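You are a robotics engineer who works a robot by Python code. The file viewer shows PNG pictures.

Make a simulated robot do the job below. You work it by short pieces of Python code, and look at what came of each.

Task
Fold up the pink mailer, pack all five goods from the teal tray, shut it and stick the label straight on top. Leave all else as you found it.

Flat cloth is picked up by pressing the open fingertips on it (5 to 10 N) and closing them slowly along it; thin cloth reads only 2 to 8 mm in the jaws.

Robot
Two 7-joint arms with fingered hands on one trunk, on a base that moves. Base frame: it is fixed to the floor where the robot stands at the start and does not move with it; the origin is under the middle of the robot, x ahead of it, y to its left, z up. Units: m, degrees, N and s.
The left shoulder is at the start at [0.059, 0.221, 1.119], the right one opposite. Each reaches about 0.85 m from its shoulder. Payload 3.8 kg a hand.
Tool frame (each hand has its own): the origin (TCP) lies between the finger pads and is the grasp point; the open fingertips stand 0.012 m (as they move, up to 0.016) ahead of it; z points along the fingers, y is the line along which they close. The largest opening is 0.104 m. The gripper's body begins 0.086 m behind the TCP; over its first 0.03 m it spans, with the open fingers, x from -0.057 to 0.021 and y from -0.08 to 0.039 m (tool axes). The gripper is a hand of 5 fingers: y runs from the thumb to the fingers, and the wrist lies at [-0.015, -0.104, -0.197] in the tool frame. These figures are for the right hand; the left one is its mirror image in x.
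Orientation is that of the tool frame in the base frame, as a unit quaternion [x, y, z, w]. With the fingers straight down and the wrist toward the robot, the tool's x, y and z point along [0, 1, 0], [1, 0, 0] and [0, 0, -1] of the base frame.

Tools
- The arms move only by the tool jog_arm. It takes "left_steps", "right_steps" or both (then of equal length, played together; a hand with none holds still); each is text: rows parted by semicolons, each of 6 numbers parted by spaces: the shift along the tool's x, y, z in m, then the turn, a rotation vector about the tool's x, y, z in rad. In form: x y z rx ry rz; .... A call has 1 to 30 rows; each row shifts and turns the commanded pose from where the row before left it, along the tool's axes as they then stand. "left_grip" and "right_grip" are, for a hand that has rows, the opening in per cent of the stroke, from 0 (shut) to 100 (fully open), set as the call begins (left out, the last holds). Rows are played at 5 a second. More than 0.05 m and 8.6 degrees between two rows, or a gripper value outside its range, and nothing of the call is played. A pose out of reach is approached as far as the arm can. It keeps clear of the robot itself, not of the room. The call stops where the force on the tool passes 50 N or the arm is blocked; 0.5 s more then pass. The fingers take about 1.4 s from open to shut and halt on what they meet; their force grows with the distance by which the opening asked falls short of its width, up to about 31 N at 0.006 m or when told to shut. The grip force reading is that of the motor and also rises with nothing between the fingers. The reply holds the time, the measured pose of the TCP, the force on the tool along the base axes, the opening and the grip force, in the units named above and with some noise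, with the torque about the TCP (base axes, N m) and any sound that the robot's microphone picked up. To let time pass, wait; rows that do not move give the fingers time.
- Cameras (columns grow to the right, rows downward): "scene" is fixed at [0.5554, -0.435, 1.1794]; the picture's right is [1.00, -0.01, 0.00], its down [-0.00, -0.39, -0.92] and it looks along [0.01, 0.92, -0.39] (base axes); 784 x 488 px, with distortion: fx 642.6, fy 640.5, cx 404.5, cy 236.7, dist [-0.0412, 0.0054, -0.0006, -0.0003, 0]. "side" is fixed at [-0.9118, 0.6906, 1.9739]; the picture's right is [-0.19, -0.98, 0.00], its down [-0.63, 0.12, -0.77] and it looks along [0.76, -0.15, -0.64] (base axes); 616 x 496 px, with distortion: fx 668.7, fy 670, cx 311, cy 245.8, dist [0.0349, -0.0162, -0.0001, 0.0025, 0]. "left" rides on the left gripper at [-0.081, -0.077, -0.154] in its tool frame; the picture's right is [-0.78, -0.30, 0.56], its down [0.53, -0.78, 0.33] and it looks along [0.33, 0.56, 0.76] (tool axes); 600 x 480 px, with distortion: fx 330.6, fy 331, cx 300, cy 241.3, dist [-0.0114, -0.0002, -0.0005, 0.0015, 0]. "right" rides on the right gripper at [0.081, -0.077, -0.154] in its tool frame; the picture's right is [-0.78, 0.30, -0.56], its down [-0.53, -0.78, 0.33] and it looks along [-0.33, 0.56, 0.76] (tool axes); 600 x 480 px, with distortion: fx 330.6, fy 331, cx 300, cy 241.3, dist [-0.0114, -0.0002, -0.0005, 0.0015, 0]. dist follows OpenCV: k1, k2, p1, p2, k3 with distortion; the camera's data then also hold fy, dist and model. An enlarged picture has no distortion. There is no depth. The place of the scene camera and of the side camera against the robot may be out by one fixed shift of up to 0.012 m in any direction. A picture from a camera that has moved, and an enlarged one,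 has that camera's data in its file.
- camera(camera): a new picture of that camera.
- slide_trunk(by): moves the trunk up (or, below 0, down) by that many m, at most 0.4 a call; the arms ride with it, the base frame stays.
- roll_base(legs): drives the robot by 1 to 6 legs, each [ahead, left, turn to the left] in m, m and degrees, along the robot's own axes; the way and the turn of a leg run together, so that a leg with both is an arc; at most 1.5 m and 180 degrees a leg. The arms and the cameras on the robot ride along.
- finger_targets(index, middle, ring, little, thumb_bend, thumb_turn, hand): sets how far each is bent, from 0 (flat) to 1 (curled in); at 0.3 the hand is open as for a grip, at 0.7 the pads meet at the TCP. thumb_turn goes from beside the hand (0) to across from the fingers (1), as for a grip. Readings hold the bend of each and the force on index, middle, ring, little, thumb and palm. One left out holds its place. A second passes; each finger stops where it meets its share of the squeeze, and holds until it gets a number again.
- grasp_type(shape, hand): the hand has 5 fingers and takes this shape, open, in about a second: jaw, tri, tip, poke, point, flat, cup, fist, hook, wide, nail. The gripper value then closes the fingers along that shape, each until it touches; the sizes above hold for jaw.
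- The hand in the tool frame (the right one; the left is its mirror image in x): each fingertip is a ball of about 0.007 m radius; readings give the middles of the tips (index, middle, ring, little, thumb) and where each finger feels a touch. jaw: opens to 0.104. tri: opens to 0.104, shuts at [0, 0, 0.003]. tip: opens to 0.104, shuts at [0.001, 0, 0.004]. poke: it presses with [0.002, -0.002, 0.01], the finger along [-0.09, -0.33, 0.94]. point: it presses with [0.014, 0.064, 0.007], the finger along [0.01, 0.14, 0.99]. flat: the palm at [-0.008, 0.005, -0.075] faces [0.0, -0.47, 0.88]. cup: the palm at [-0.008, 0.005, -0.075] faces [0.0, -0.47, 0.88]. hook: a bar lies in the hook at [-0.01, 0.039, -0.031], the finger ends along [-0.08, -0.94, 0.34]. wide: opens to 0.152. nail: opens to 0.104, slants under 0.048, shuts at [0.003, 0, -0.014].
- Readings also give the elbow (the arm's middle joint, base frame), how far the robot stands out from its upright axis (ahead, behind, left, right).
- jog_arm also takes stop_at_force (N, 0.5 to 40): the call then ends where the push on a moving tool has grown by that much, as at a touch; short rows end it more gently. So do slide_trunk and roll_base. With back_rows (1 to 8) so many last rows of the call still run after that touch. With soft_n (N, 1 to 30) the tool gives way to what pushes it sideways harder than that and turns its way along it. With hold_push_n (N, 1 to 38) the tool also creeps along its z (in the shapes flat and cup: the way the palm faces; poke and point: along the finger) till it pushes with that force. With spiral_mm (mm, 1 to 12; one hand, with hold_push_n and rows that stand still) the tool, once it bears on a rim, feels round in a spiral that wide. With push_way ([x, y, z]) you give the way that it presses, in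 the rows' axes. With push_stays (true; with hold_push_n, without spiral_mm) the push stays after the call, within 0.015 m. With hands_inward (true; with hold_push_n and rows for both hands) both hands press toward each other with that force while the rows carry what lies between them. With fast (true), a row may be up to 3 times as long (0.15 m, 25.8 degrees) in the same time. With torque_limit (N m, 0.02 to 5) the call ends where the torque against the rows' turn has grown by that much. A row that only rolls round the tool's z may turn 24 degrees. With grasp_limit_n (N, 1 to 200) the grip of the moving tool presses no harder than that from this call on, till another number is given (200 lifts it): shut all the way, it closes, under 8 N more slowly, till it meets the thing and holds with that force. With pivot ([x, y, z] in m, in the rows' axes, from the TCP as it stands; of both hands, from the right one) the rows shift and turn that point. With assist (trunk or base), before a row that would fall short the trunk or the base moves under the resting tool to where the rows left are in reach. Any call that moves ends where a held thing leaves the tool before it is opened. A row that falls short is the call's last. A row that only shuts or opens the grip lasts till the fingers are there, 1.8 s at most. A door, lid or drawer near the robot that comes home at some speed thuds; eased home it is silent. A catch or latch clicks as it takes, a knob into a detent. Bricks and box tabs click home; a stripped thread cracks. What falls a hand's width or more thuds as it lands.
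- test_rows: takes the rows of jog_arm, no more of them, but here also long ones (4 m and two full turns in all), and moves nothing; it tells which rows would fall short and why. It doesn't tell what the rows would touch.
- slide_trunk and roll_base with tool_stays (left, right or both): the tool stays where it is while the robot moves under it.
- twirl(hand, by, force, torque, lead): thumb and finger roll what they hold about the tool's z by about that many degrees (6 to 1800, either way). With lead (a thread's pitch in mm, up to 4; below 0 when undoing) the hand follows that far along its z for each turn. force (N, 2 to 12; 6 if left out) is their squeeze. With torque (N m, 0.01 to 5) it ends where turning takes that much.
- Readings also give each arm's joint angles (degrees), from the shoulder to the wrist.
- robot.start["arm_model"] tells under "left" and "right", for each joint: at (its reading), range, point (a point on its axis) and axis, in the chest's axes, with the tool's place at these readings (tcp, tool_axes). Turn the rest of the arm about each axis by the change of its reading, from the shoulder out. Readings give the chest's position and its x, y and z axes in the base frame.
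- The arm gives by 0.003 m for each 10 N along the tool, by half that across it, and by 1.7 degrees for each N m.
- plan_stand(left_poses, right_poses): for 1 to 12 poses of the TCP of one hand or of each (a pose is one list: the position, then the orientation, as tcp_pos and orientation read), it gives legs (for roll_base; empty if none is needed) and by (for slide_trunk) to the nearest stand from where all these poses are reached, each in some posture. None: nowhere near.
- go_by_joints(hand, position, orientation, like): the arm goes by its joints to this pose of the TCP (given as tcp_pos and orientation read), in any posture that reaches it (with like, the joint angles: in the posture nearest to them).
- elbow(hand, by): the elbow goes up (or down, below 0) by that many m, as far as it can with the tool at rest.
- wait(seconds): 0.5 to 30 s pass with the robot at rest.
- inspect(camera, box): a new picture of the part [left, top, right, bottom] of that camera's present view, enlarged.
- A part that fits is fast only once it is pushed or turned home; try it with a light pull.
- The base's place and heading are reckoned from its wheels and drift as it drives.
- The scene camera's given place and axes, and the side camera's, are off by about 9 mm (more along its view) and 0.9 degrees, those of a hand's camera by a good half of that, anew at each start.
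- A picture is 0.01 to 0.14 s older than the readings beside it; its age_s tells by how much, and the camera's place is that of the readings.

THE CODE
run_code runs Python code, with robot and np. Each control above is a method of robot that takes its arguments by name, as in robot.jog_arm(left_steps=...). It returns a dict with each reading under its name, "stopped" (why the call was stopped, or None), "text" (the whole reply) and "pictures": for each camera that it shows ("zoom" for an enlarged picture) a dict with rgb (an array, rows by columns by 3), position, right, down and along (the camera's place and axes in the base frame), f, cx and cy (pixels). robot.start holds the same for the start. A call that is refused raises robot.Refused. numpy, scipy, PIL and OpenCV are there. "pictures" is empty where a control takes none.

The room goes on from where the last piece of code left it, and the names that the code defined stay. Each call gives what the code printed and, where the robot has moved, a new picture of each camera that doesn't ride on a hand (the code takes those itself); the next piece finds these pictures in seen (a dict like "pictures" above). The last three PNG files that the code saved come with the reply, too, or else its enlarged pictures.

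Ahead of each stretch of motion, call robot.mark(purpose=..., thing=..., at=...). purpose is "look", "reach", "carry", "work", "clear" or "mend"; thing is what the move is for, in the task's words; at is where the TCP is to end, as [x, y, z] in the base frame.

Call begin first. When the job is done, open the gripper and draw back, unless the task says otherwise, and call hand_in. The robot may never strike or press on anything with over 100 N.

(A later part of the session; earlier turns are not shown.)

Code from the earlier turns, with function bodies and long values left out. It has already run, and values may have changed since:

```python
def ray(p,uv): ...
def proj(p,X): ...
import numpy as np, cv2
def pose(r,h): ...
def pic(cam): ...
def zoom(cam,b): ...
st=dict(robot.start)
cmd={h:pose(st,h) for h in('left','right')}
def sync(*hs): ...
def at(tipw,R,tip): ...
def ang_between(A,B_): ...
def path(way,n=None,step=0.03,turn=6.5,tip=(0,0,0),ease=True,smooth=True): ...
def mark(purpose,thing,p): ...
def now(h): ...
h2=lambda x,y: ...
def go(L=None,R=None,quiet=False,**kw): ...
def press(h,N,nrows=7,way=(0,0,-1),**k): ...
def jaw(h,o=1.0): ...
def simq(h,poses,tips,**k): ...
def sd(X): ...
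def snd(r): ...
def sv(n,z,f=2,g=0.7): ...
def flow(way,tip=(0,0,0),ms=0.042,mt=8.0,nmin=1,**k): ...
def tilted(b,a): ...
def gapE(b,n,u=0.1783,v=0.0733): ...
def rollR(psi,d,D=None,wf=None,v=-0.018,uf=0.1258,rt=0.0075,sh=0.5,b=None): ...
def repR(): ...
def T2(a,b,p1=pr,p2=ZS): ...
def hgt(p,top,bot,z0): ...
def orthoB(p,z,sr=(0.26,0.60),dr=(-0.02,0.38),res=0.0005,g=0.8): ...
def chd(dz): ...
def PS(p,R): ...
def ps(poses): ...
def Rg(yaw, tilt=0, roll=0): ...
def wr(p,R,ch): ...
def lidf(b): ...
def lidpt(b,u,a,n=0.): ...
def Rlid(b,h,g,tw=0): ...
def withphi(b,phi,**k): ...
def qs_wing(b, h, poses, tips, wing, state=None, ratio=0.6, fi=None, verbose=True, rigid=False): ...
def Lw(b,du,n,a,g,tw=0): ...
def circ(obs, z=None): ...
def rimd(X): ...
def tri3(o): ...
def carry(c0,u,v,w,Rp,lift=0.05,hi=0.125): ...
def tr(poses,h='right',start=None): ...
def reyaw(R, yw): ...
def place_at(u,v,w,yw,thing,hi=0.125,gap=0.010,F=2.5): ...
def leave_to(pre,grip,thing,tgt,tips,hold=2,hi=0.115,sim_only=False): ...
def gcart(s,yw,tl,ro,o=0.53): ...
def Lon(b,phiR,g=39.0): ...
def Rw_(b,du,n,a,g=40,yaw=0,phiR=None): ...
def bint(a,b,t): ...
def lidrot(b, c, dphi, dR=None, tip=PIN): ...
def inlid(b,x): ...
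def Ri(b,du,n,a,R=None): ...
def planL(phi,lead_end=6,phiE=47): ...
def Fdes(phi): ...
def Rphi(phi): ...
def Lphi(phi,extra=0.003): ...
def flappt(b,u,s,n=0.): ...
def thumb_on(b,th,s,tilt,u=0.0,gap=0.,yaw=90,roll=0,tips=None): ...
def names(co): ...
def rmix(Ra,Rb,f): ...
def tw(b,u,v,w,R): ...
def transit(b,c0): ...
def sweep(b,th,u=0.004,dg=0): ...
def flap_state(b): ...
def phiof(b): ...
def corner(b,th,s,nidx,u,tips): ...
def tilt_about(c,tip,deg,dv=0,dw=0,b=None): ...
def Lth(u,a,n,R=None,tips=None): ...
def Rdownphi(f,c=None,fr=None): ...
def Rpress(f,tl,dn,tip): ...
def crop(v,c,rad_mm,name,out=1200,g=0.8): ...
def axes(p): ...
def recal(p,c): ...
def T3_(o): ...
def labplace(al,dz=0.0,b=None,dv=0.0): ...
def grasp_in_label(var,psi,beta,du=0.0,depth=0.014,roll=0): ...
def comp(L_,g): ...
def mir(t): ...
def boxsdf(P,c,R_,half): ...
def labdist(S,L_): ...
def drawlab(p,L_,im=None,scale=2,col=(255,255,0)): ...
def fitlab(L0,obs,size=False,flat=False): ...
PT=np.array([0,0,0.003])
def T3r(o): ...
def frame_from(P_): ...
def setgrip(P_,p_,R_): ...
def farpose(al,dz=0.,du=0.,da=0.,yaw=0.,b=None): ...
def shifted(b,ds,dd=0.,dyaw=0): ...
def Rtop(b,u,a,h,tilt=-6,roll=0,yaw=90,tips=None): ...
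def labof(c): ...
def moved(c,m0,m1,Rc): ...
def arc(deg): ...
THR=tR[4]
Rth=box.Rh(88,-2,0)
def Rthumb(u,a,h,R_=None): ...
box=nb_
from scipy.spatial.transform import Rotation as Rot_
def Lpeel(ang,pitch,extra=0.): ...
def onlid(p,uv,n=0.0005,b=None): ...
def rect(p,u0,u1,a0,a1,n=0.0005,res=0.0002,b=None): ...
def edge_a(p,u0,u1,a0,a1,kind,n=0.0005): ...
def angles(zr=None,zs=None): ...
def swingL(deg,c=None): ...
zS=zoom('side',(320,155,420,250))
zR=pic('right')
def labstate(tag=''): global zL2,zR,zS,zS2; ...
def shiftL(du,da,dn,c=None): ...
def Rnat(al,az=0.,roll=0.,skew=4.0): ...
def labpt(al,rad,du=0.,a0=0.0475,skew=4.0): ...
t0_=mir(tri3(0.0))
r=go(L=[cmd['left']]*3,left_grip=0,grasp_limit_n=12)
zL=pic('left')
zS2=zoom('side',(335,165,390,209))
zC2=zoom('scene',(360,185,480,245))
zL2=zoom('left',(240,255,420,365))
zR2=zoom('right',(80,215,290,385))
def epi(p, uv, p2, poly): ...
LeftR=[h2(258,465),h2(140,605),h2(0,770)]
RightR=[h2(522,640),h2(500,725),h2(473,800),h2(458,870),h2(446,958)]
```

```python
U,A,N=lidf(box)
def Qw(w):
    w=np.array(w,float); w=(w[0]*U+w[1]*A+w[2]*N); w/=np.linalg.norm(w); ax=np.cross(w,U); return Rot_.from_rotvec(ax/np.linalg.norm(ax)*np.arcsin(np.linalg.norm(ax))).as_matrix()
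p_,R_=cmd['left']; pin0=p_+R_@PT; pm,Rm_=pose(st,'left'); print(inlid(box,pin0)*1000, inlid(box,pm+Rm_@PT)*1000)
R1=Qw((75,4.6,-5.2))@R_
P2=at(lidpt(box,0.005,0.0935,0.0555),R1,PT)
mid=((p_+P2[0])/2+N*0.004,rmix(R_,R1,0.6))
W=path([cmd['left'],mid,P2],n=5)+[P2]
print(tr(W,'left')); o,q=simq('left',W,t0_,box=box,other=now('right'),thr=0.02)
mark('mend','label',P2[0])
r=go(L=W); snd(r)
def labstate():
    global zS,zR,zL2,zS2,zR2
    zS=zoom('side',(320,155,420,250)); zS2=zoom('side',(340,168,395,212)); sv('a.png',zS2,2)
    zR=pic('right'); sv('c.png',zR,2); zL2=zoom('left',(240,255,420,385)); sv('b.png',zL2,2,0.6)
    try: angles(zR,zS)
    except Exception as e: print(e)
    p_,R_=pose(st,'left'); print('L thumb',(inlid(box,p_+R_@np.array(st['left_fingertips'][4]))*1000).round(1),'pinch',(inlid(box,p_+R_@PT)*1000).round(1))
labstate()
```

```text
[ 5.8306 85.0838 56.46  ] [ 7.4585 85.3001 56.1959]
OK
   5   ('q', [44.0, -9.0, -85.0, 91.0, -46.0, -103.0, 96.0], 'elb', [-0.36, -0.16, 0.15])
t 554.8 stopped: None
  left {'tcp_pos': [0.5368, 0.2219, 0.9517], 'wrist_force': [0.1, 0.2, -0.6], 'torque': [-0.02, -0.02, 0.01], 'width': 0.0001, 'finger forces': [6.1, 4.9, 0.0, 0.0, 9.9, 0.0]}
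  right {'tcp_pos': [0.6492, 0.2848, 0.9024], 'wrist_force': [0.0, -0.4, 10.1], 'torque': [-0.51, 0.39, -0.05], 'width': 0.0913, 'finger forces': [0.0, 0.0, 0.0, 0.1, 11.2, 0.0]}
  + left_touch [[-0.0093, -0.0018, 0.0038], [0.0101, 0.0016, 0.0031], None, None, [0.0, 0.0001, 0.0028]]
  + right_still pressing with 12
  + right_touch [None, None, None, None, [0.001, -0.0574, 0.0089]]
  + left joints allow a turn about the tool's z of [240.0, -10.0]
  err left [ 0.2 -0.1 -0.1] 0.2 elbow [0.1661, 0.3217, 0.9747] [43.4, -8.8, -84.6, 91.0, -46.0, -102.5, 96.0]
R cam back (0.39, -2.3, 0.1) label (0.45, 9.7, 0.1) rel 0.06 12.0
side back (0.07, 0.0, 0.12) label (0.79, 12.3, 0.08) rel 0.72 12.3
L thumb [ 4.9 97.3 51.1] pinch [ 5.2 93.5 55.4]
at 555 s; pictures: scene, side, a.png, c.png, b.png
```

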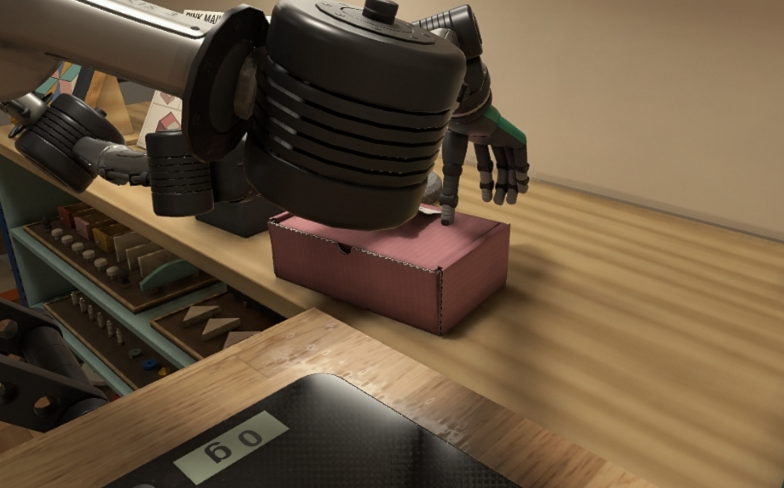

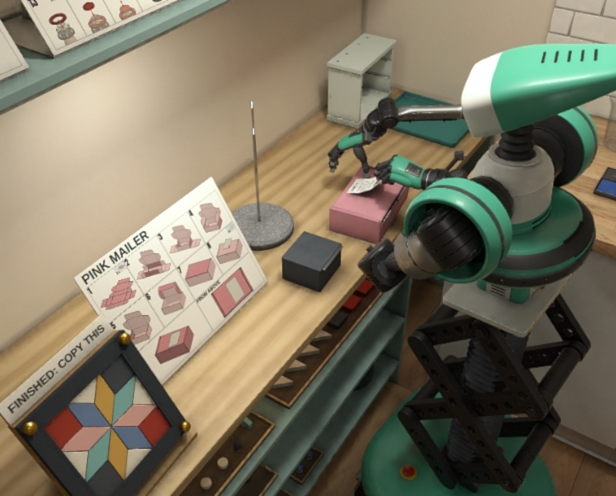

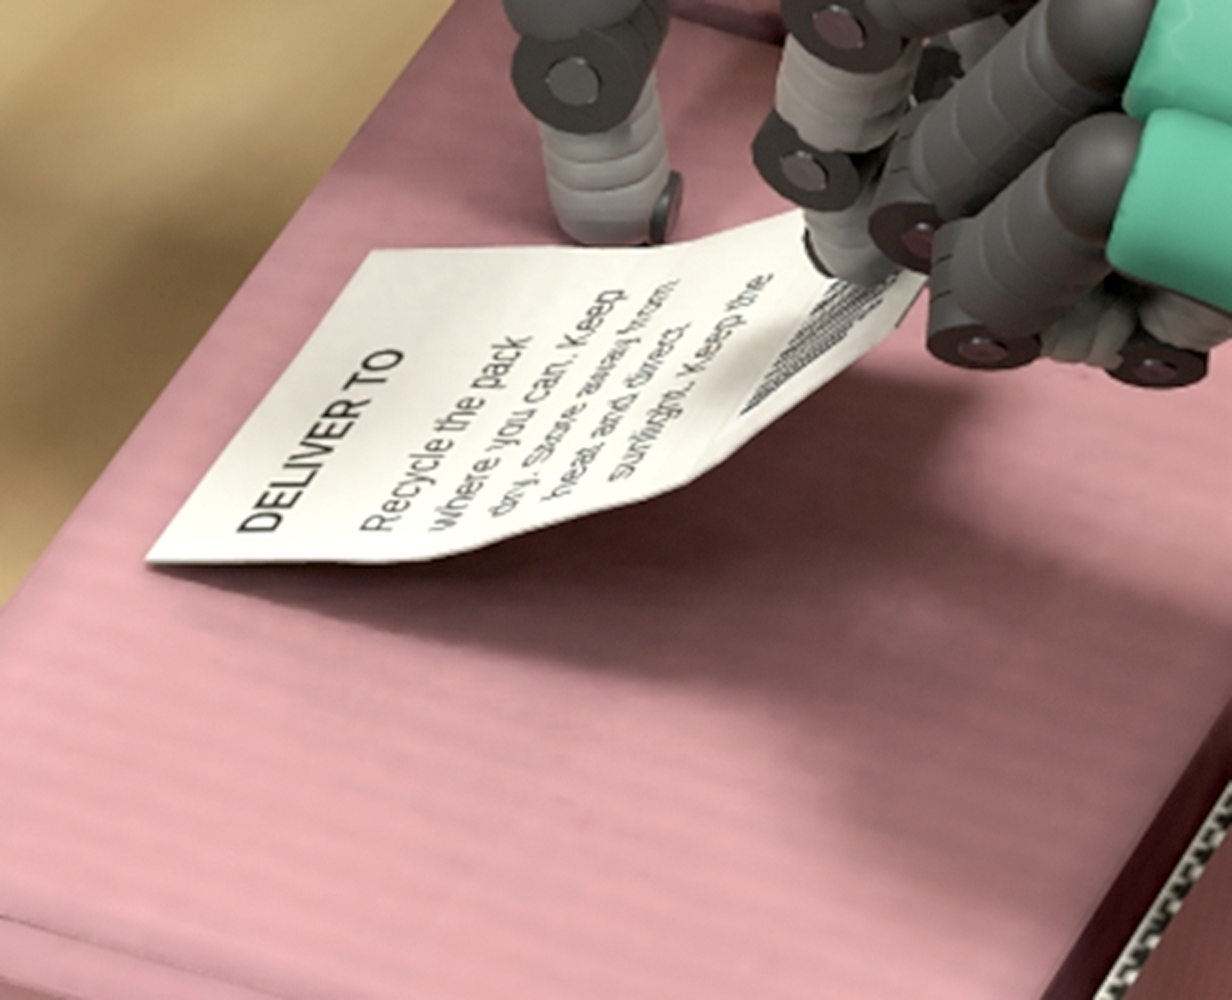

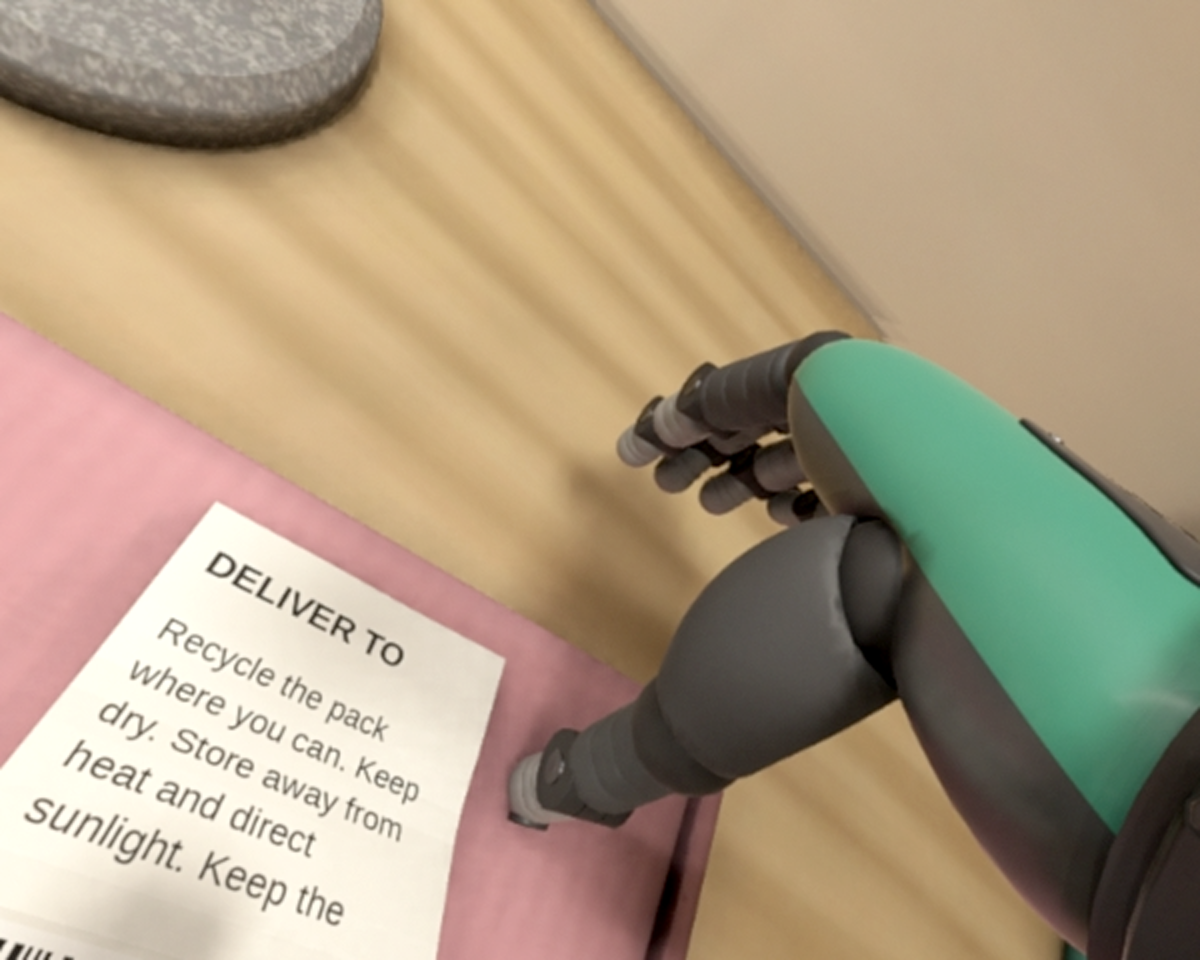

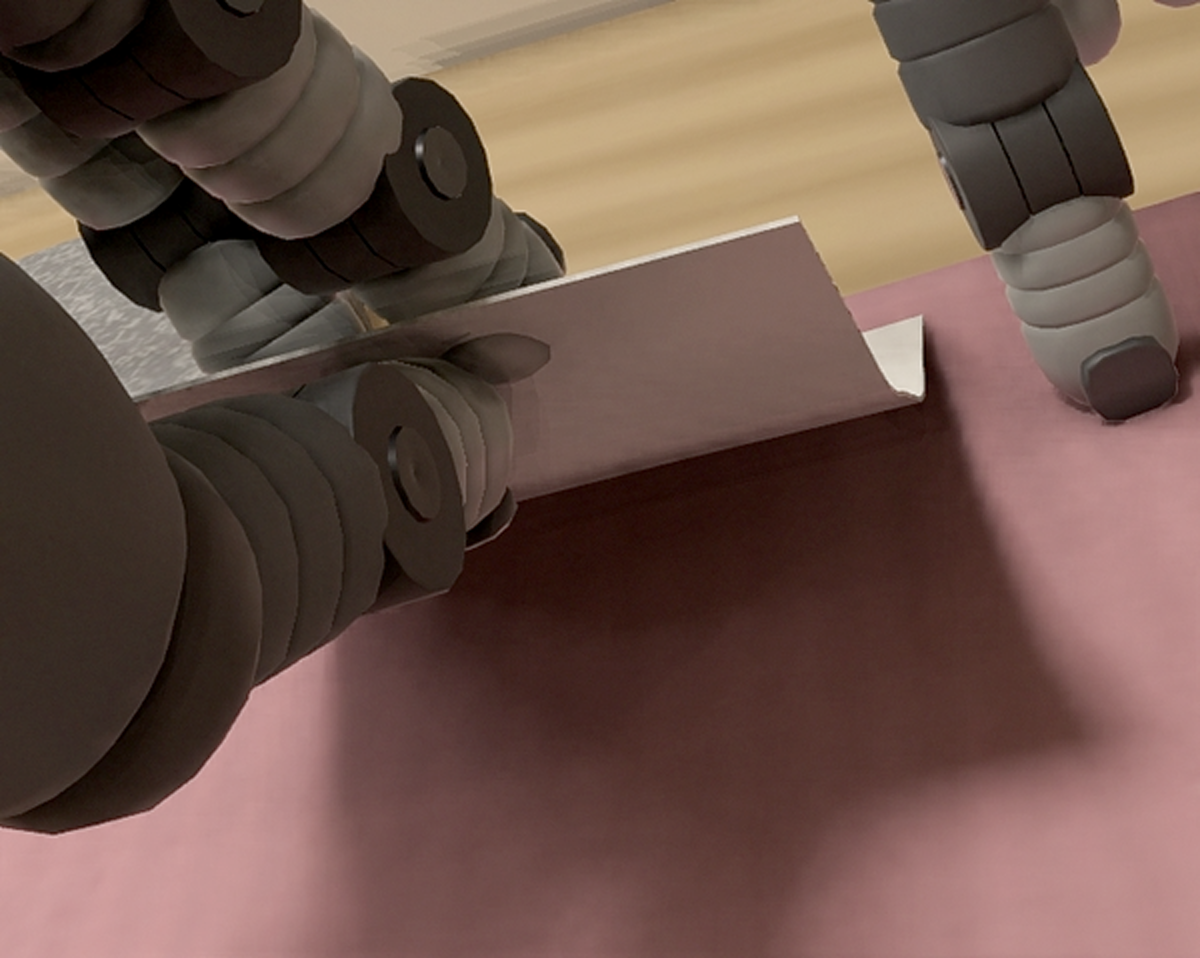

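```python
p_,R_=cmd['left']
print('far corners side',(onlid(zS2,[h2(145,561),h2(371,250)])*1000).round(1),'R cam',(onlid(zR,[h2(216,502),h2(505,660)])*1000).round(1))
def Lroll(th,hand,da=0.,dn=0.):
    e=lidpt(box,0.005,0.0123,0.0005); v=(p_+R_@PT)-e
    Qa=Rot_.from_rotvec(U*np.radians(th)).as_matrix(); Qh=Rot_.from_rotvec(U*np.radians(hand)).as_matrix()
    return at(e+Qa@v+da*A+dn*N,Qh@R_,PT)
for th,hand in ((20,20),(20,14),(20,10),(18,12)):
    P3=Lroll(th,hand); print(th,hand,(inlid(box,P3[0]+P3[1]@PT)*1000).round(1),(box.R.T@P3[1][:,2]).round(2),tr([P3],'left'))
    simq('left',[P3],t0_,box=box,other=now('right'),thr=0.02)
    simq('left',[(P3[0]+P3[1][:,1]*0.008,P3[1])],mir(tri3(0.12)),box=box,other=now('right'),thr=0.02)
print('wrist sd',sd(P3[0]+P3[1]@np.array([0.015,-0.104,-0.197])).round(3),(P3[0]+P3[1]@np.array([0.015,-0.104,-0.197])).round(3),'cam',sd(P3[0]+P3[1]@np.array([-0.081,-0.077,-0.154])).round(3),(P3[0]+P3[1]@np.array([-0.081,-0.077,-0.154])).round(3))
```

```text
far corners side [[-35.5  12.8   0.5]
 [ 39.6  12.8   0.5]] R cam [[-36.7   9.8   0.5]
 [ 38.1  10.4   0.5]]
20 20 [  5.  107.4  24.4] [ 0.23  0.88 -0.41] OK
   0  thumb/F:0 thumb/lid:2 thumb/flap:5 cam/counter:7 little/F:16 ring/F:18 middle/lid:19 ('q', [42.0, -11.0, -98.0, 76.0, -62.0, -104.0, 108.0], 'elb', [-0.35, -0.17, 0.14])
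   0  thumb/F:2 thumb/lid:3 thumb/flap:7 cam/counter:13 ('q', [43.0, -10.0, -97.0, 77.0, -62.0, -104.0, 107.0], 'elb', [-0.35, -0.17, 0.15])
20 14 [  5.  107.4  24.4] [ 0.23  0.84 -0.5 ] OK
   0  thumb/F:3 thumb/lid:5 thumb/flap:8 middle/lid:19 ('q', [42.0, -10.0, -95.0, 80.0, -58.0, -103.0, 106.0], 'elb', [-0.35, -0.17, 0.14])
   0  thumb/F:5 thumb/lid:6 thumb/flap:10 ('q', [43.0, -9.0, -94.0, 81.0, -57.0, -103.0, 105.0], 'elb', [-0.36, -0.17, 0.14])
20 10 [  5.  107.4  24.4] [ 0.23  0.8  -0.56] OK
   0  thumb/F:5 thumb/lid:7 thumb/flap:10 middle/lid:18 ('q', [42.0, -9.0, -93.0, 83.0, -55.0, -103.0, 104.0], 'elb', [-0.36, -0.17, 0.14])
   0  thumb/F:8 thumb/lid:8 thumb/flap:11 ('q', [43.0, -9.0, -92.0, 84.0, -54.0, -103.0, 103.0], 'elb', [-0.36, -0.17, 0.14])
18 12 [  5.  106.5  27.7] [ 0.23  0.82 -0.53] OK
   0  thumb/F:8 thumb/lid:9 thumb/flap:12 ('q', [42.0, -10.0, -94.0, 82.0, -56.0, -103.0, 104.0], 'elb', [-0.36, -0.17, 0.14])
   0  thumb/F:10 thumb/lid:11 thumb/flap:14 ('q', [43.0, -9.0, -93.0, 83.0, -56.0, -103.0, 104.0], 'elb', [-0.36, -0.17, 0.14])
wrist sd [[-0.145 -0.141]] [0.367 0.061 0.939] cam [[-0.051 -0.09 ]] [0.47  0.036 0.961]
at 555 s; pictures: scene, side
```

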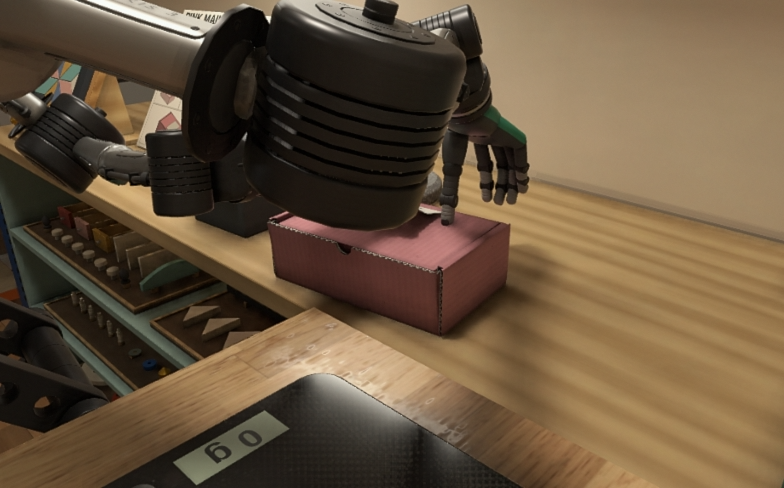

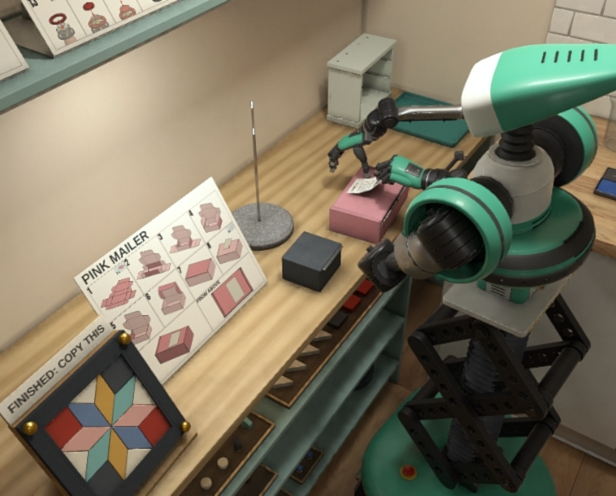

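```python
ss=[0.06,0.22,0.45,0.68,0.88,1,1]
W=[Lroll(17.5*s,7*s,da=-0.0003*s) for s in ss]
print((inlid(box,W[-1][0]+W[-1][1]@PT)*1000).round(1),tr(W,'left'))
simq('left',W[-1:],t0_,box=box,other=now('right'),thr=0.02)
mark('mend','label',W[-1][0])
r=go(L=W); snd(r)
labstate()
```

```text
[  5.  106.   28.5] OK
   0  thumb/F:11 thumb/lid:13 thumb/flap:16 ('q', [42.0, -9.0, -91.0, 85.0, -53.0, -103.0, 102.0], 'elb', [-0.36, -0.17, 0.14])
t 556.5 stopped: None
  left {'tcp_pos': [0.5305, 0.2132, 0.9246], 'wrist_force': [0.2, -0.8, 0.1], 'torque': [0.04, -0.01, 0.04], 'width': 0.0001, 'finger forces': [6.0, 4.8, 0.0, 0.1, 10.0, 0.1]}
  right {'tcp_pos': [0.6492, 0.285, 0.9024], 'wrist_force': [-0.4, -0.5, 13.1], 'torque': [-0.59, 0.47, 0.03], 'width': 0.0913, 'finger forces': [0.0, 0.0, 0.1, 0.0, 12.8, 0.1]}
  + left_touch [[-0.0092, -0.0017, 0.0037], [0.0102, 0.0013, 0.0035], None, None, [-0.0001, -0.0014, 0.0029]]
  + right_still pressing with 12
  + right_touch [None, None, None, None, [0.0023, -0.0571, 0.0092]]
  + left joints allow a turn about the tool's z of [240.0, -10.0]
  err left [0.4 0.3 0.7] 0.2 elbow [0.155, 0.3123, 0.9635] [40.4, -9.2, -89.7, 84.7, -54.4, -101.5, 101.7]
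R cam back (0.41, -2.4, 0.1) label (0.37, 11.3, 0.07) rel -0.04 13.7
side back (0.02, -0.1, 0.1) label (0.53, 14.0, 0.07) rel 0.51 14.1
L thumb [  4.9 108.7  24.5] pinch [  5.2 105.5  29.2]
at 557 s; pictures: scene, side, a.png, c.png, b.png
```

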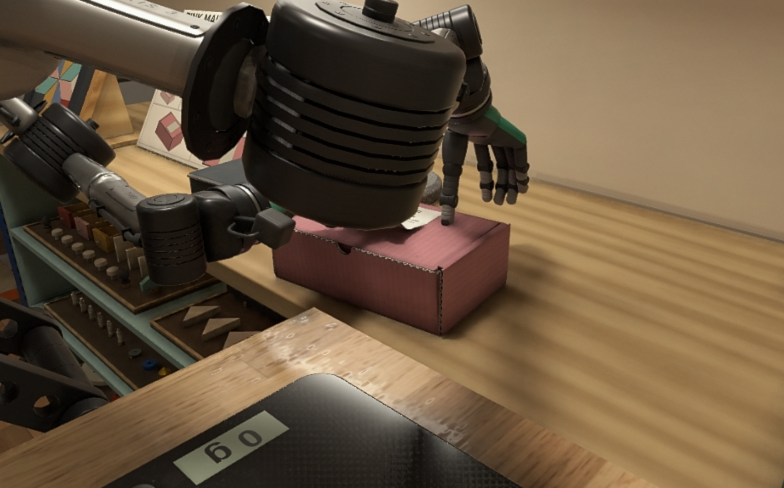

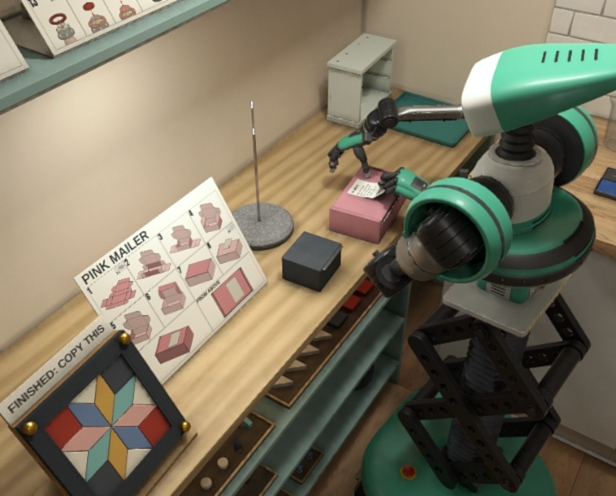

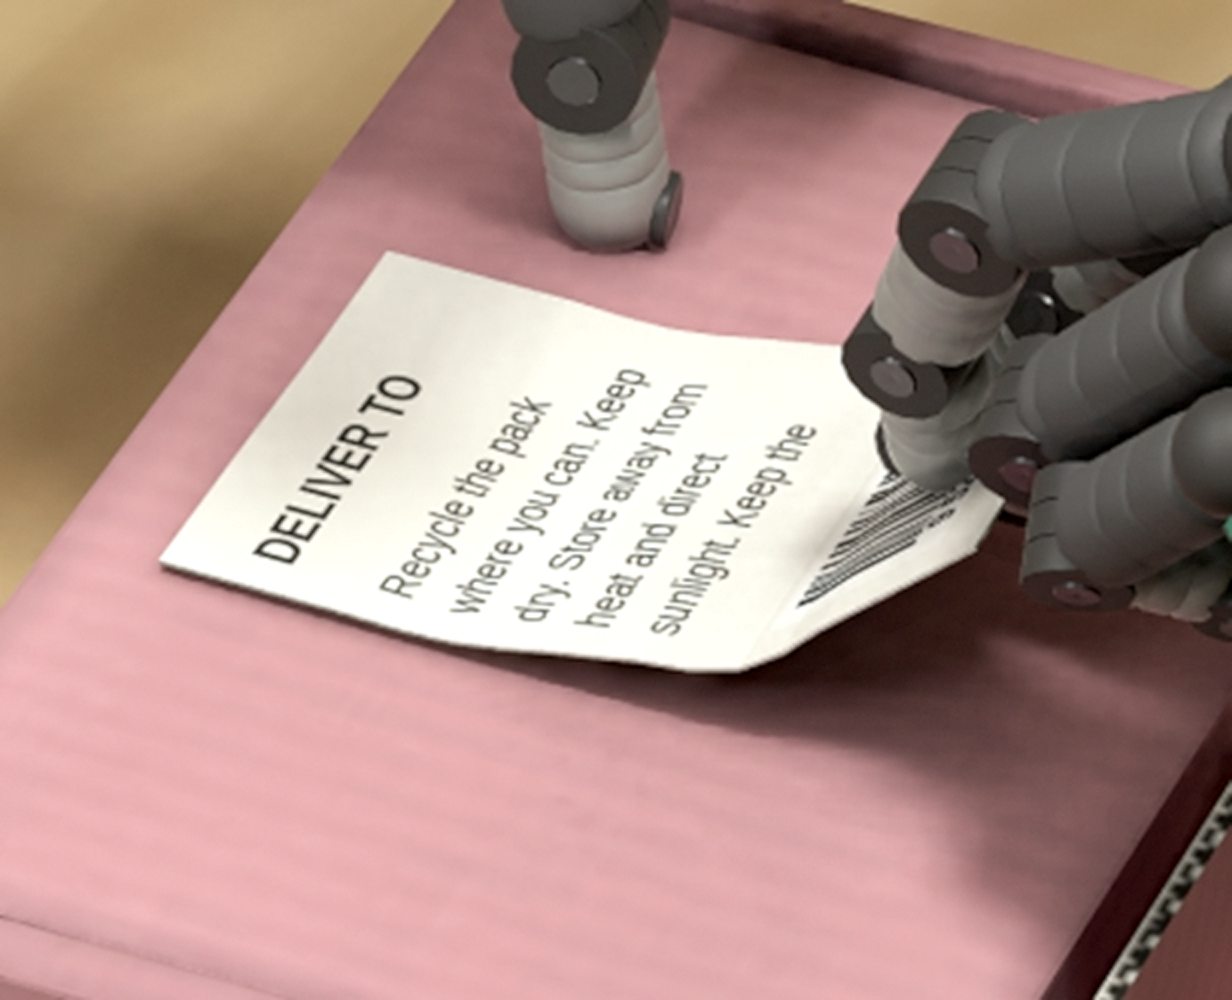

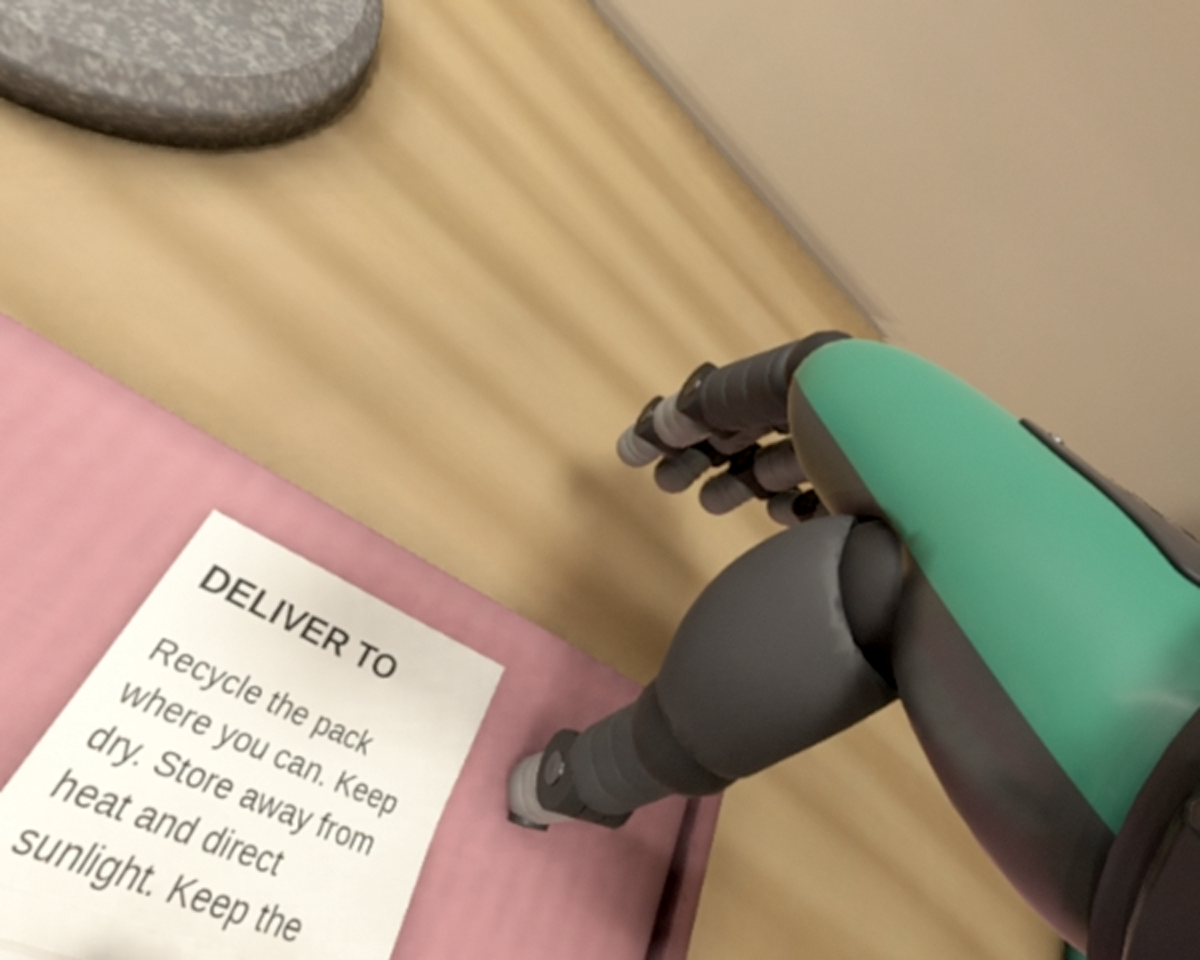

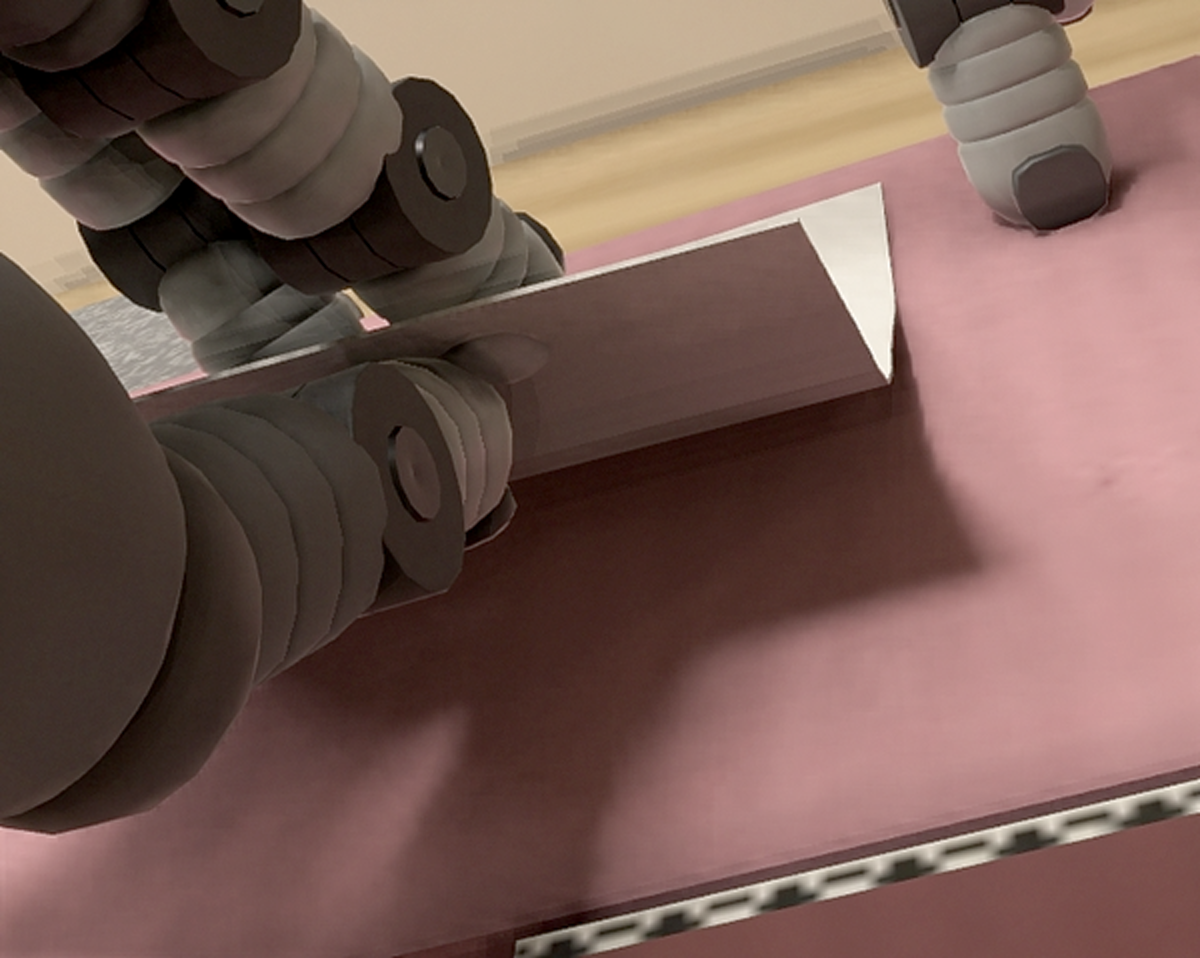

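```python
sync('right') if False else None
pm,Rm_=pose(st,'right'); print(inlid(box,pm+Rm_@THR)*1000, inlid(box,cmd['right'][0]+cmd['right'][1]@THR)*1000, ang_between(Rm_,cmd['right'][1]))
tgt=Rthumb(0.002,0.038,0.000)
WR=flow([cmd['right'],(cmd['right'][0]+N*0.010-U*0.003,Rth),Rthumb(0.012,0.038,0.007),tgt],ms=0.016)
print(len(WR),tr(WR,'right'),[ (inlid(box,p+R@THR)*1000).round(0).tolist() for p,R in WR])
oR,qR=simq('right',WR[-2:],jaw('right',0.88),box=box,other=now('left'),thr=0.03)
```

```text
[58.4102 35.9003  4.6829] [58.5338 36.4691  0.6497] 0.7389699077751564
6 OK [[56.0, 36.0, 10.0], [50.0, 37.0, 13.0], [35.0, 38.0, 15.0], [19.0, 38.0, 16.0], [9.0, 38.0, 15.0], [2.0, 38.0, 9.0]]
   0  thumb/lid:5 
   1  thumb/lid:-1 ('q', [66.0, 47.0, -69.0, 104.0, -132.0, 66.0, -138.0], 'elb', [0.19, -0.29, 0.27])
at 557 s; pictures: scene, side
```

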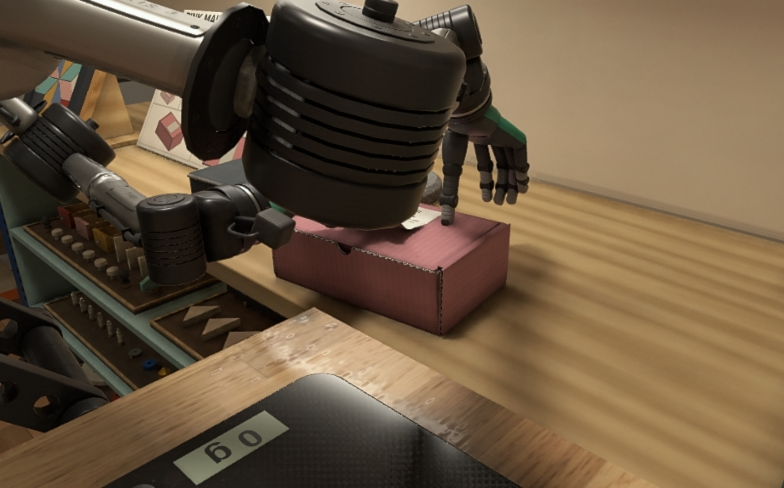

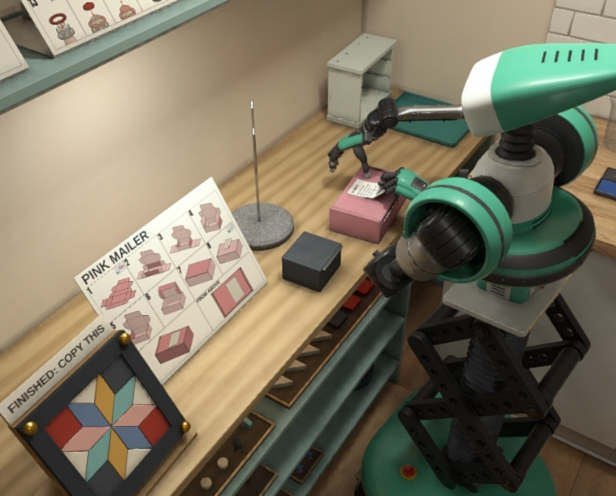

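```python
mark('work','label',tgt[0])
r=go(R=WR,quiet=True); print(r['stopped'])
r=press('right',12,nrows=7,push_stays=True); snd(r)
pm,Rm_=pose(st,'right'); print(inlid(box,pm+Rm_@np.array(st['right_fingertips'][4]))*1000)
labstate()
```

```text
None
t 560.0 stopped: None
  left {'tcp_pos': [0.5304, 0.2133, 0.9243], 'wrist_force': [-0.1, 0.2, -0.1], 'torque': [-0.01, -0.02, 0.02], 'width': 0.0001, 'finger forces': [8.4, 4.1, 0.0, 0.0, 12.0, 0.1]}
  right {'tcp_pos': [0.6037, 0.318, 0.902], 'wrist_force': [1.0, -0.6, 11.7], 'torque': [-0.52, 0.44, 0.04], 'width': 0.0918, 'finger forces': [0.1, 0.0, 0.1, 0.0, 11.8, 0.1]}
  + left_mean force [-0.16, 0.19, 0.09]
  + left_touch [[-0.0102, -0.0018, 0.0039], [0.0096, 0.0007, 0.0031], None, None, [-0.0011, -0.0013, 0.003]]
  + right_mean force [1.16, 0.65, 9.64]
  + right_still pressing with 12
  + right_touch [None, None, None, None, [0.0011, -0.0577, 0.0085]]
  + right joints allow a turn about the tool's z of [150.0, -20.0]
  err right [ 1.7  2.  -5.3] 0.8 elbow [0.5375, -0.0976, 1.0976] [66.3, 46.7, -69.4, 102.3, -131.2, 66.1, -138.3]
[ 2.0837 36.5994  4.8385]
R cam back (0.39, -3.6, 0.09) label (-0.5, 10.6, 0.12) rel -0.89 14.2
side back (0.69, 0.3, 0.2) label (-1.34, 14.4, 0.08) rel -2.03 14.1
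L thumb [  5.8 109.6  24. ] pinch [  5.  105.5  28.9]
at 560 s; pictures: scene, side, a.png, c.png, b.png
```

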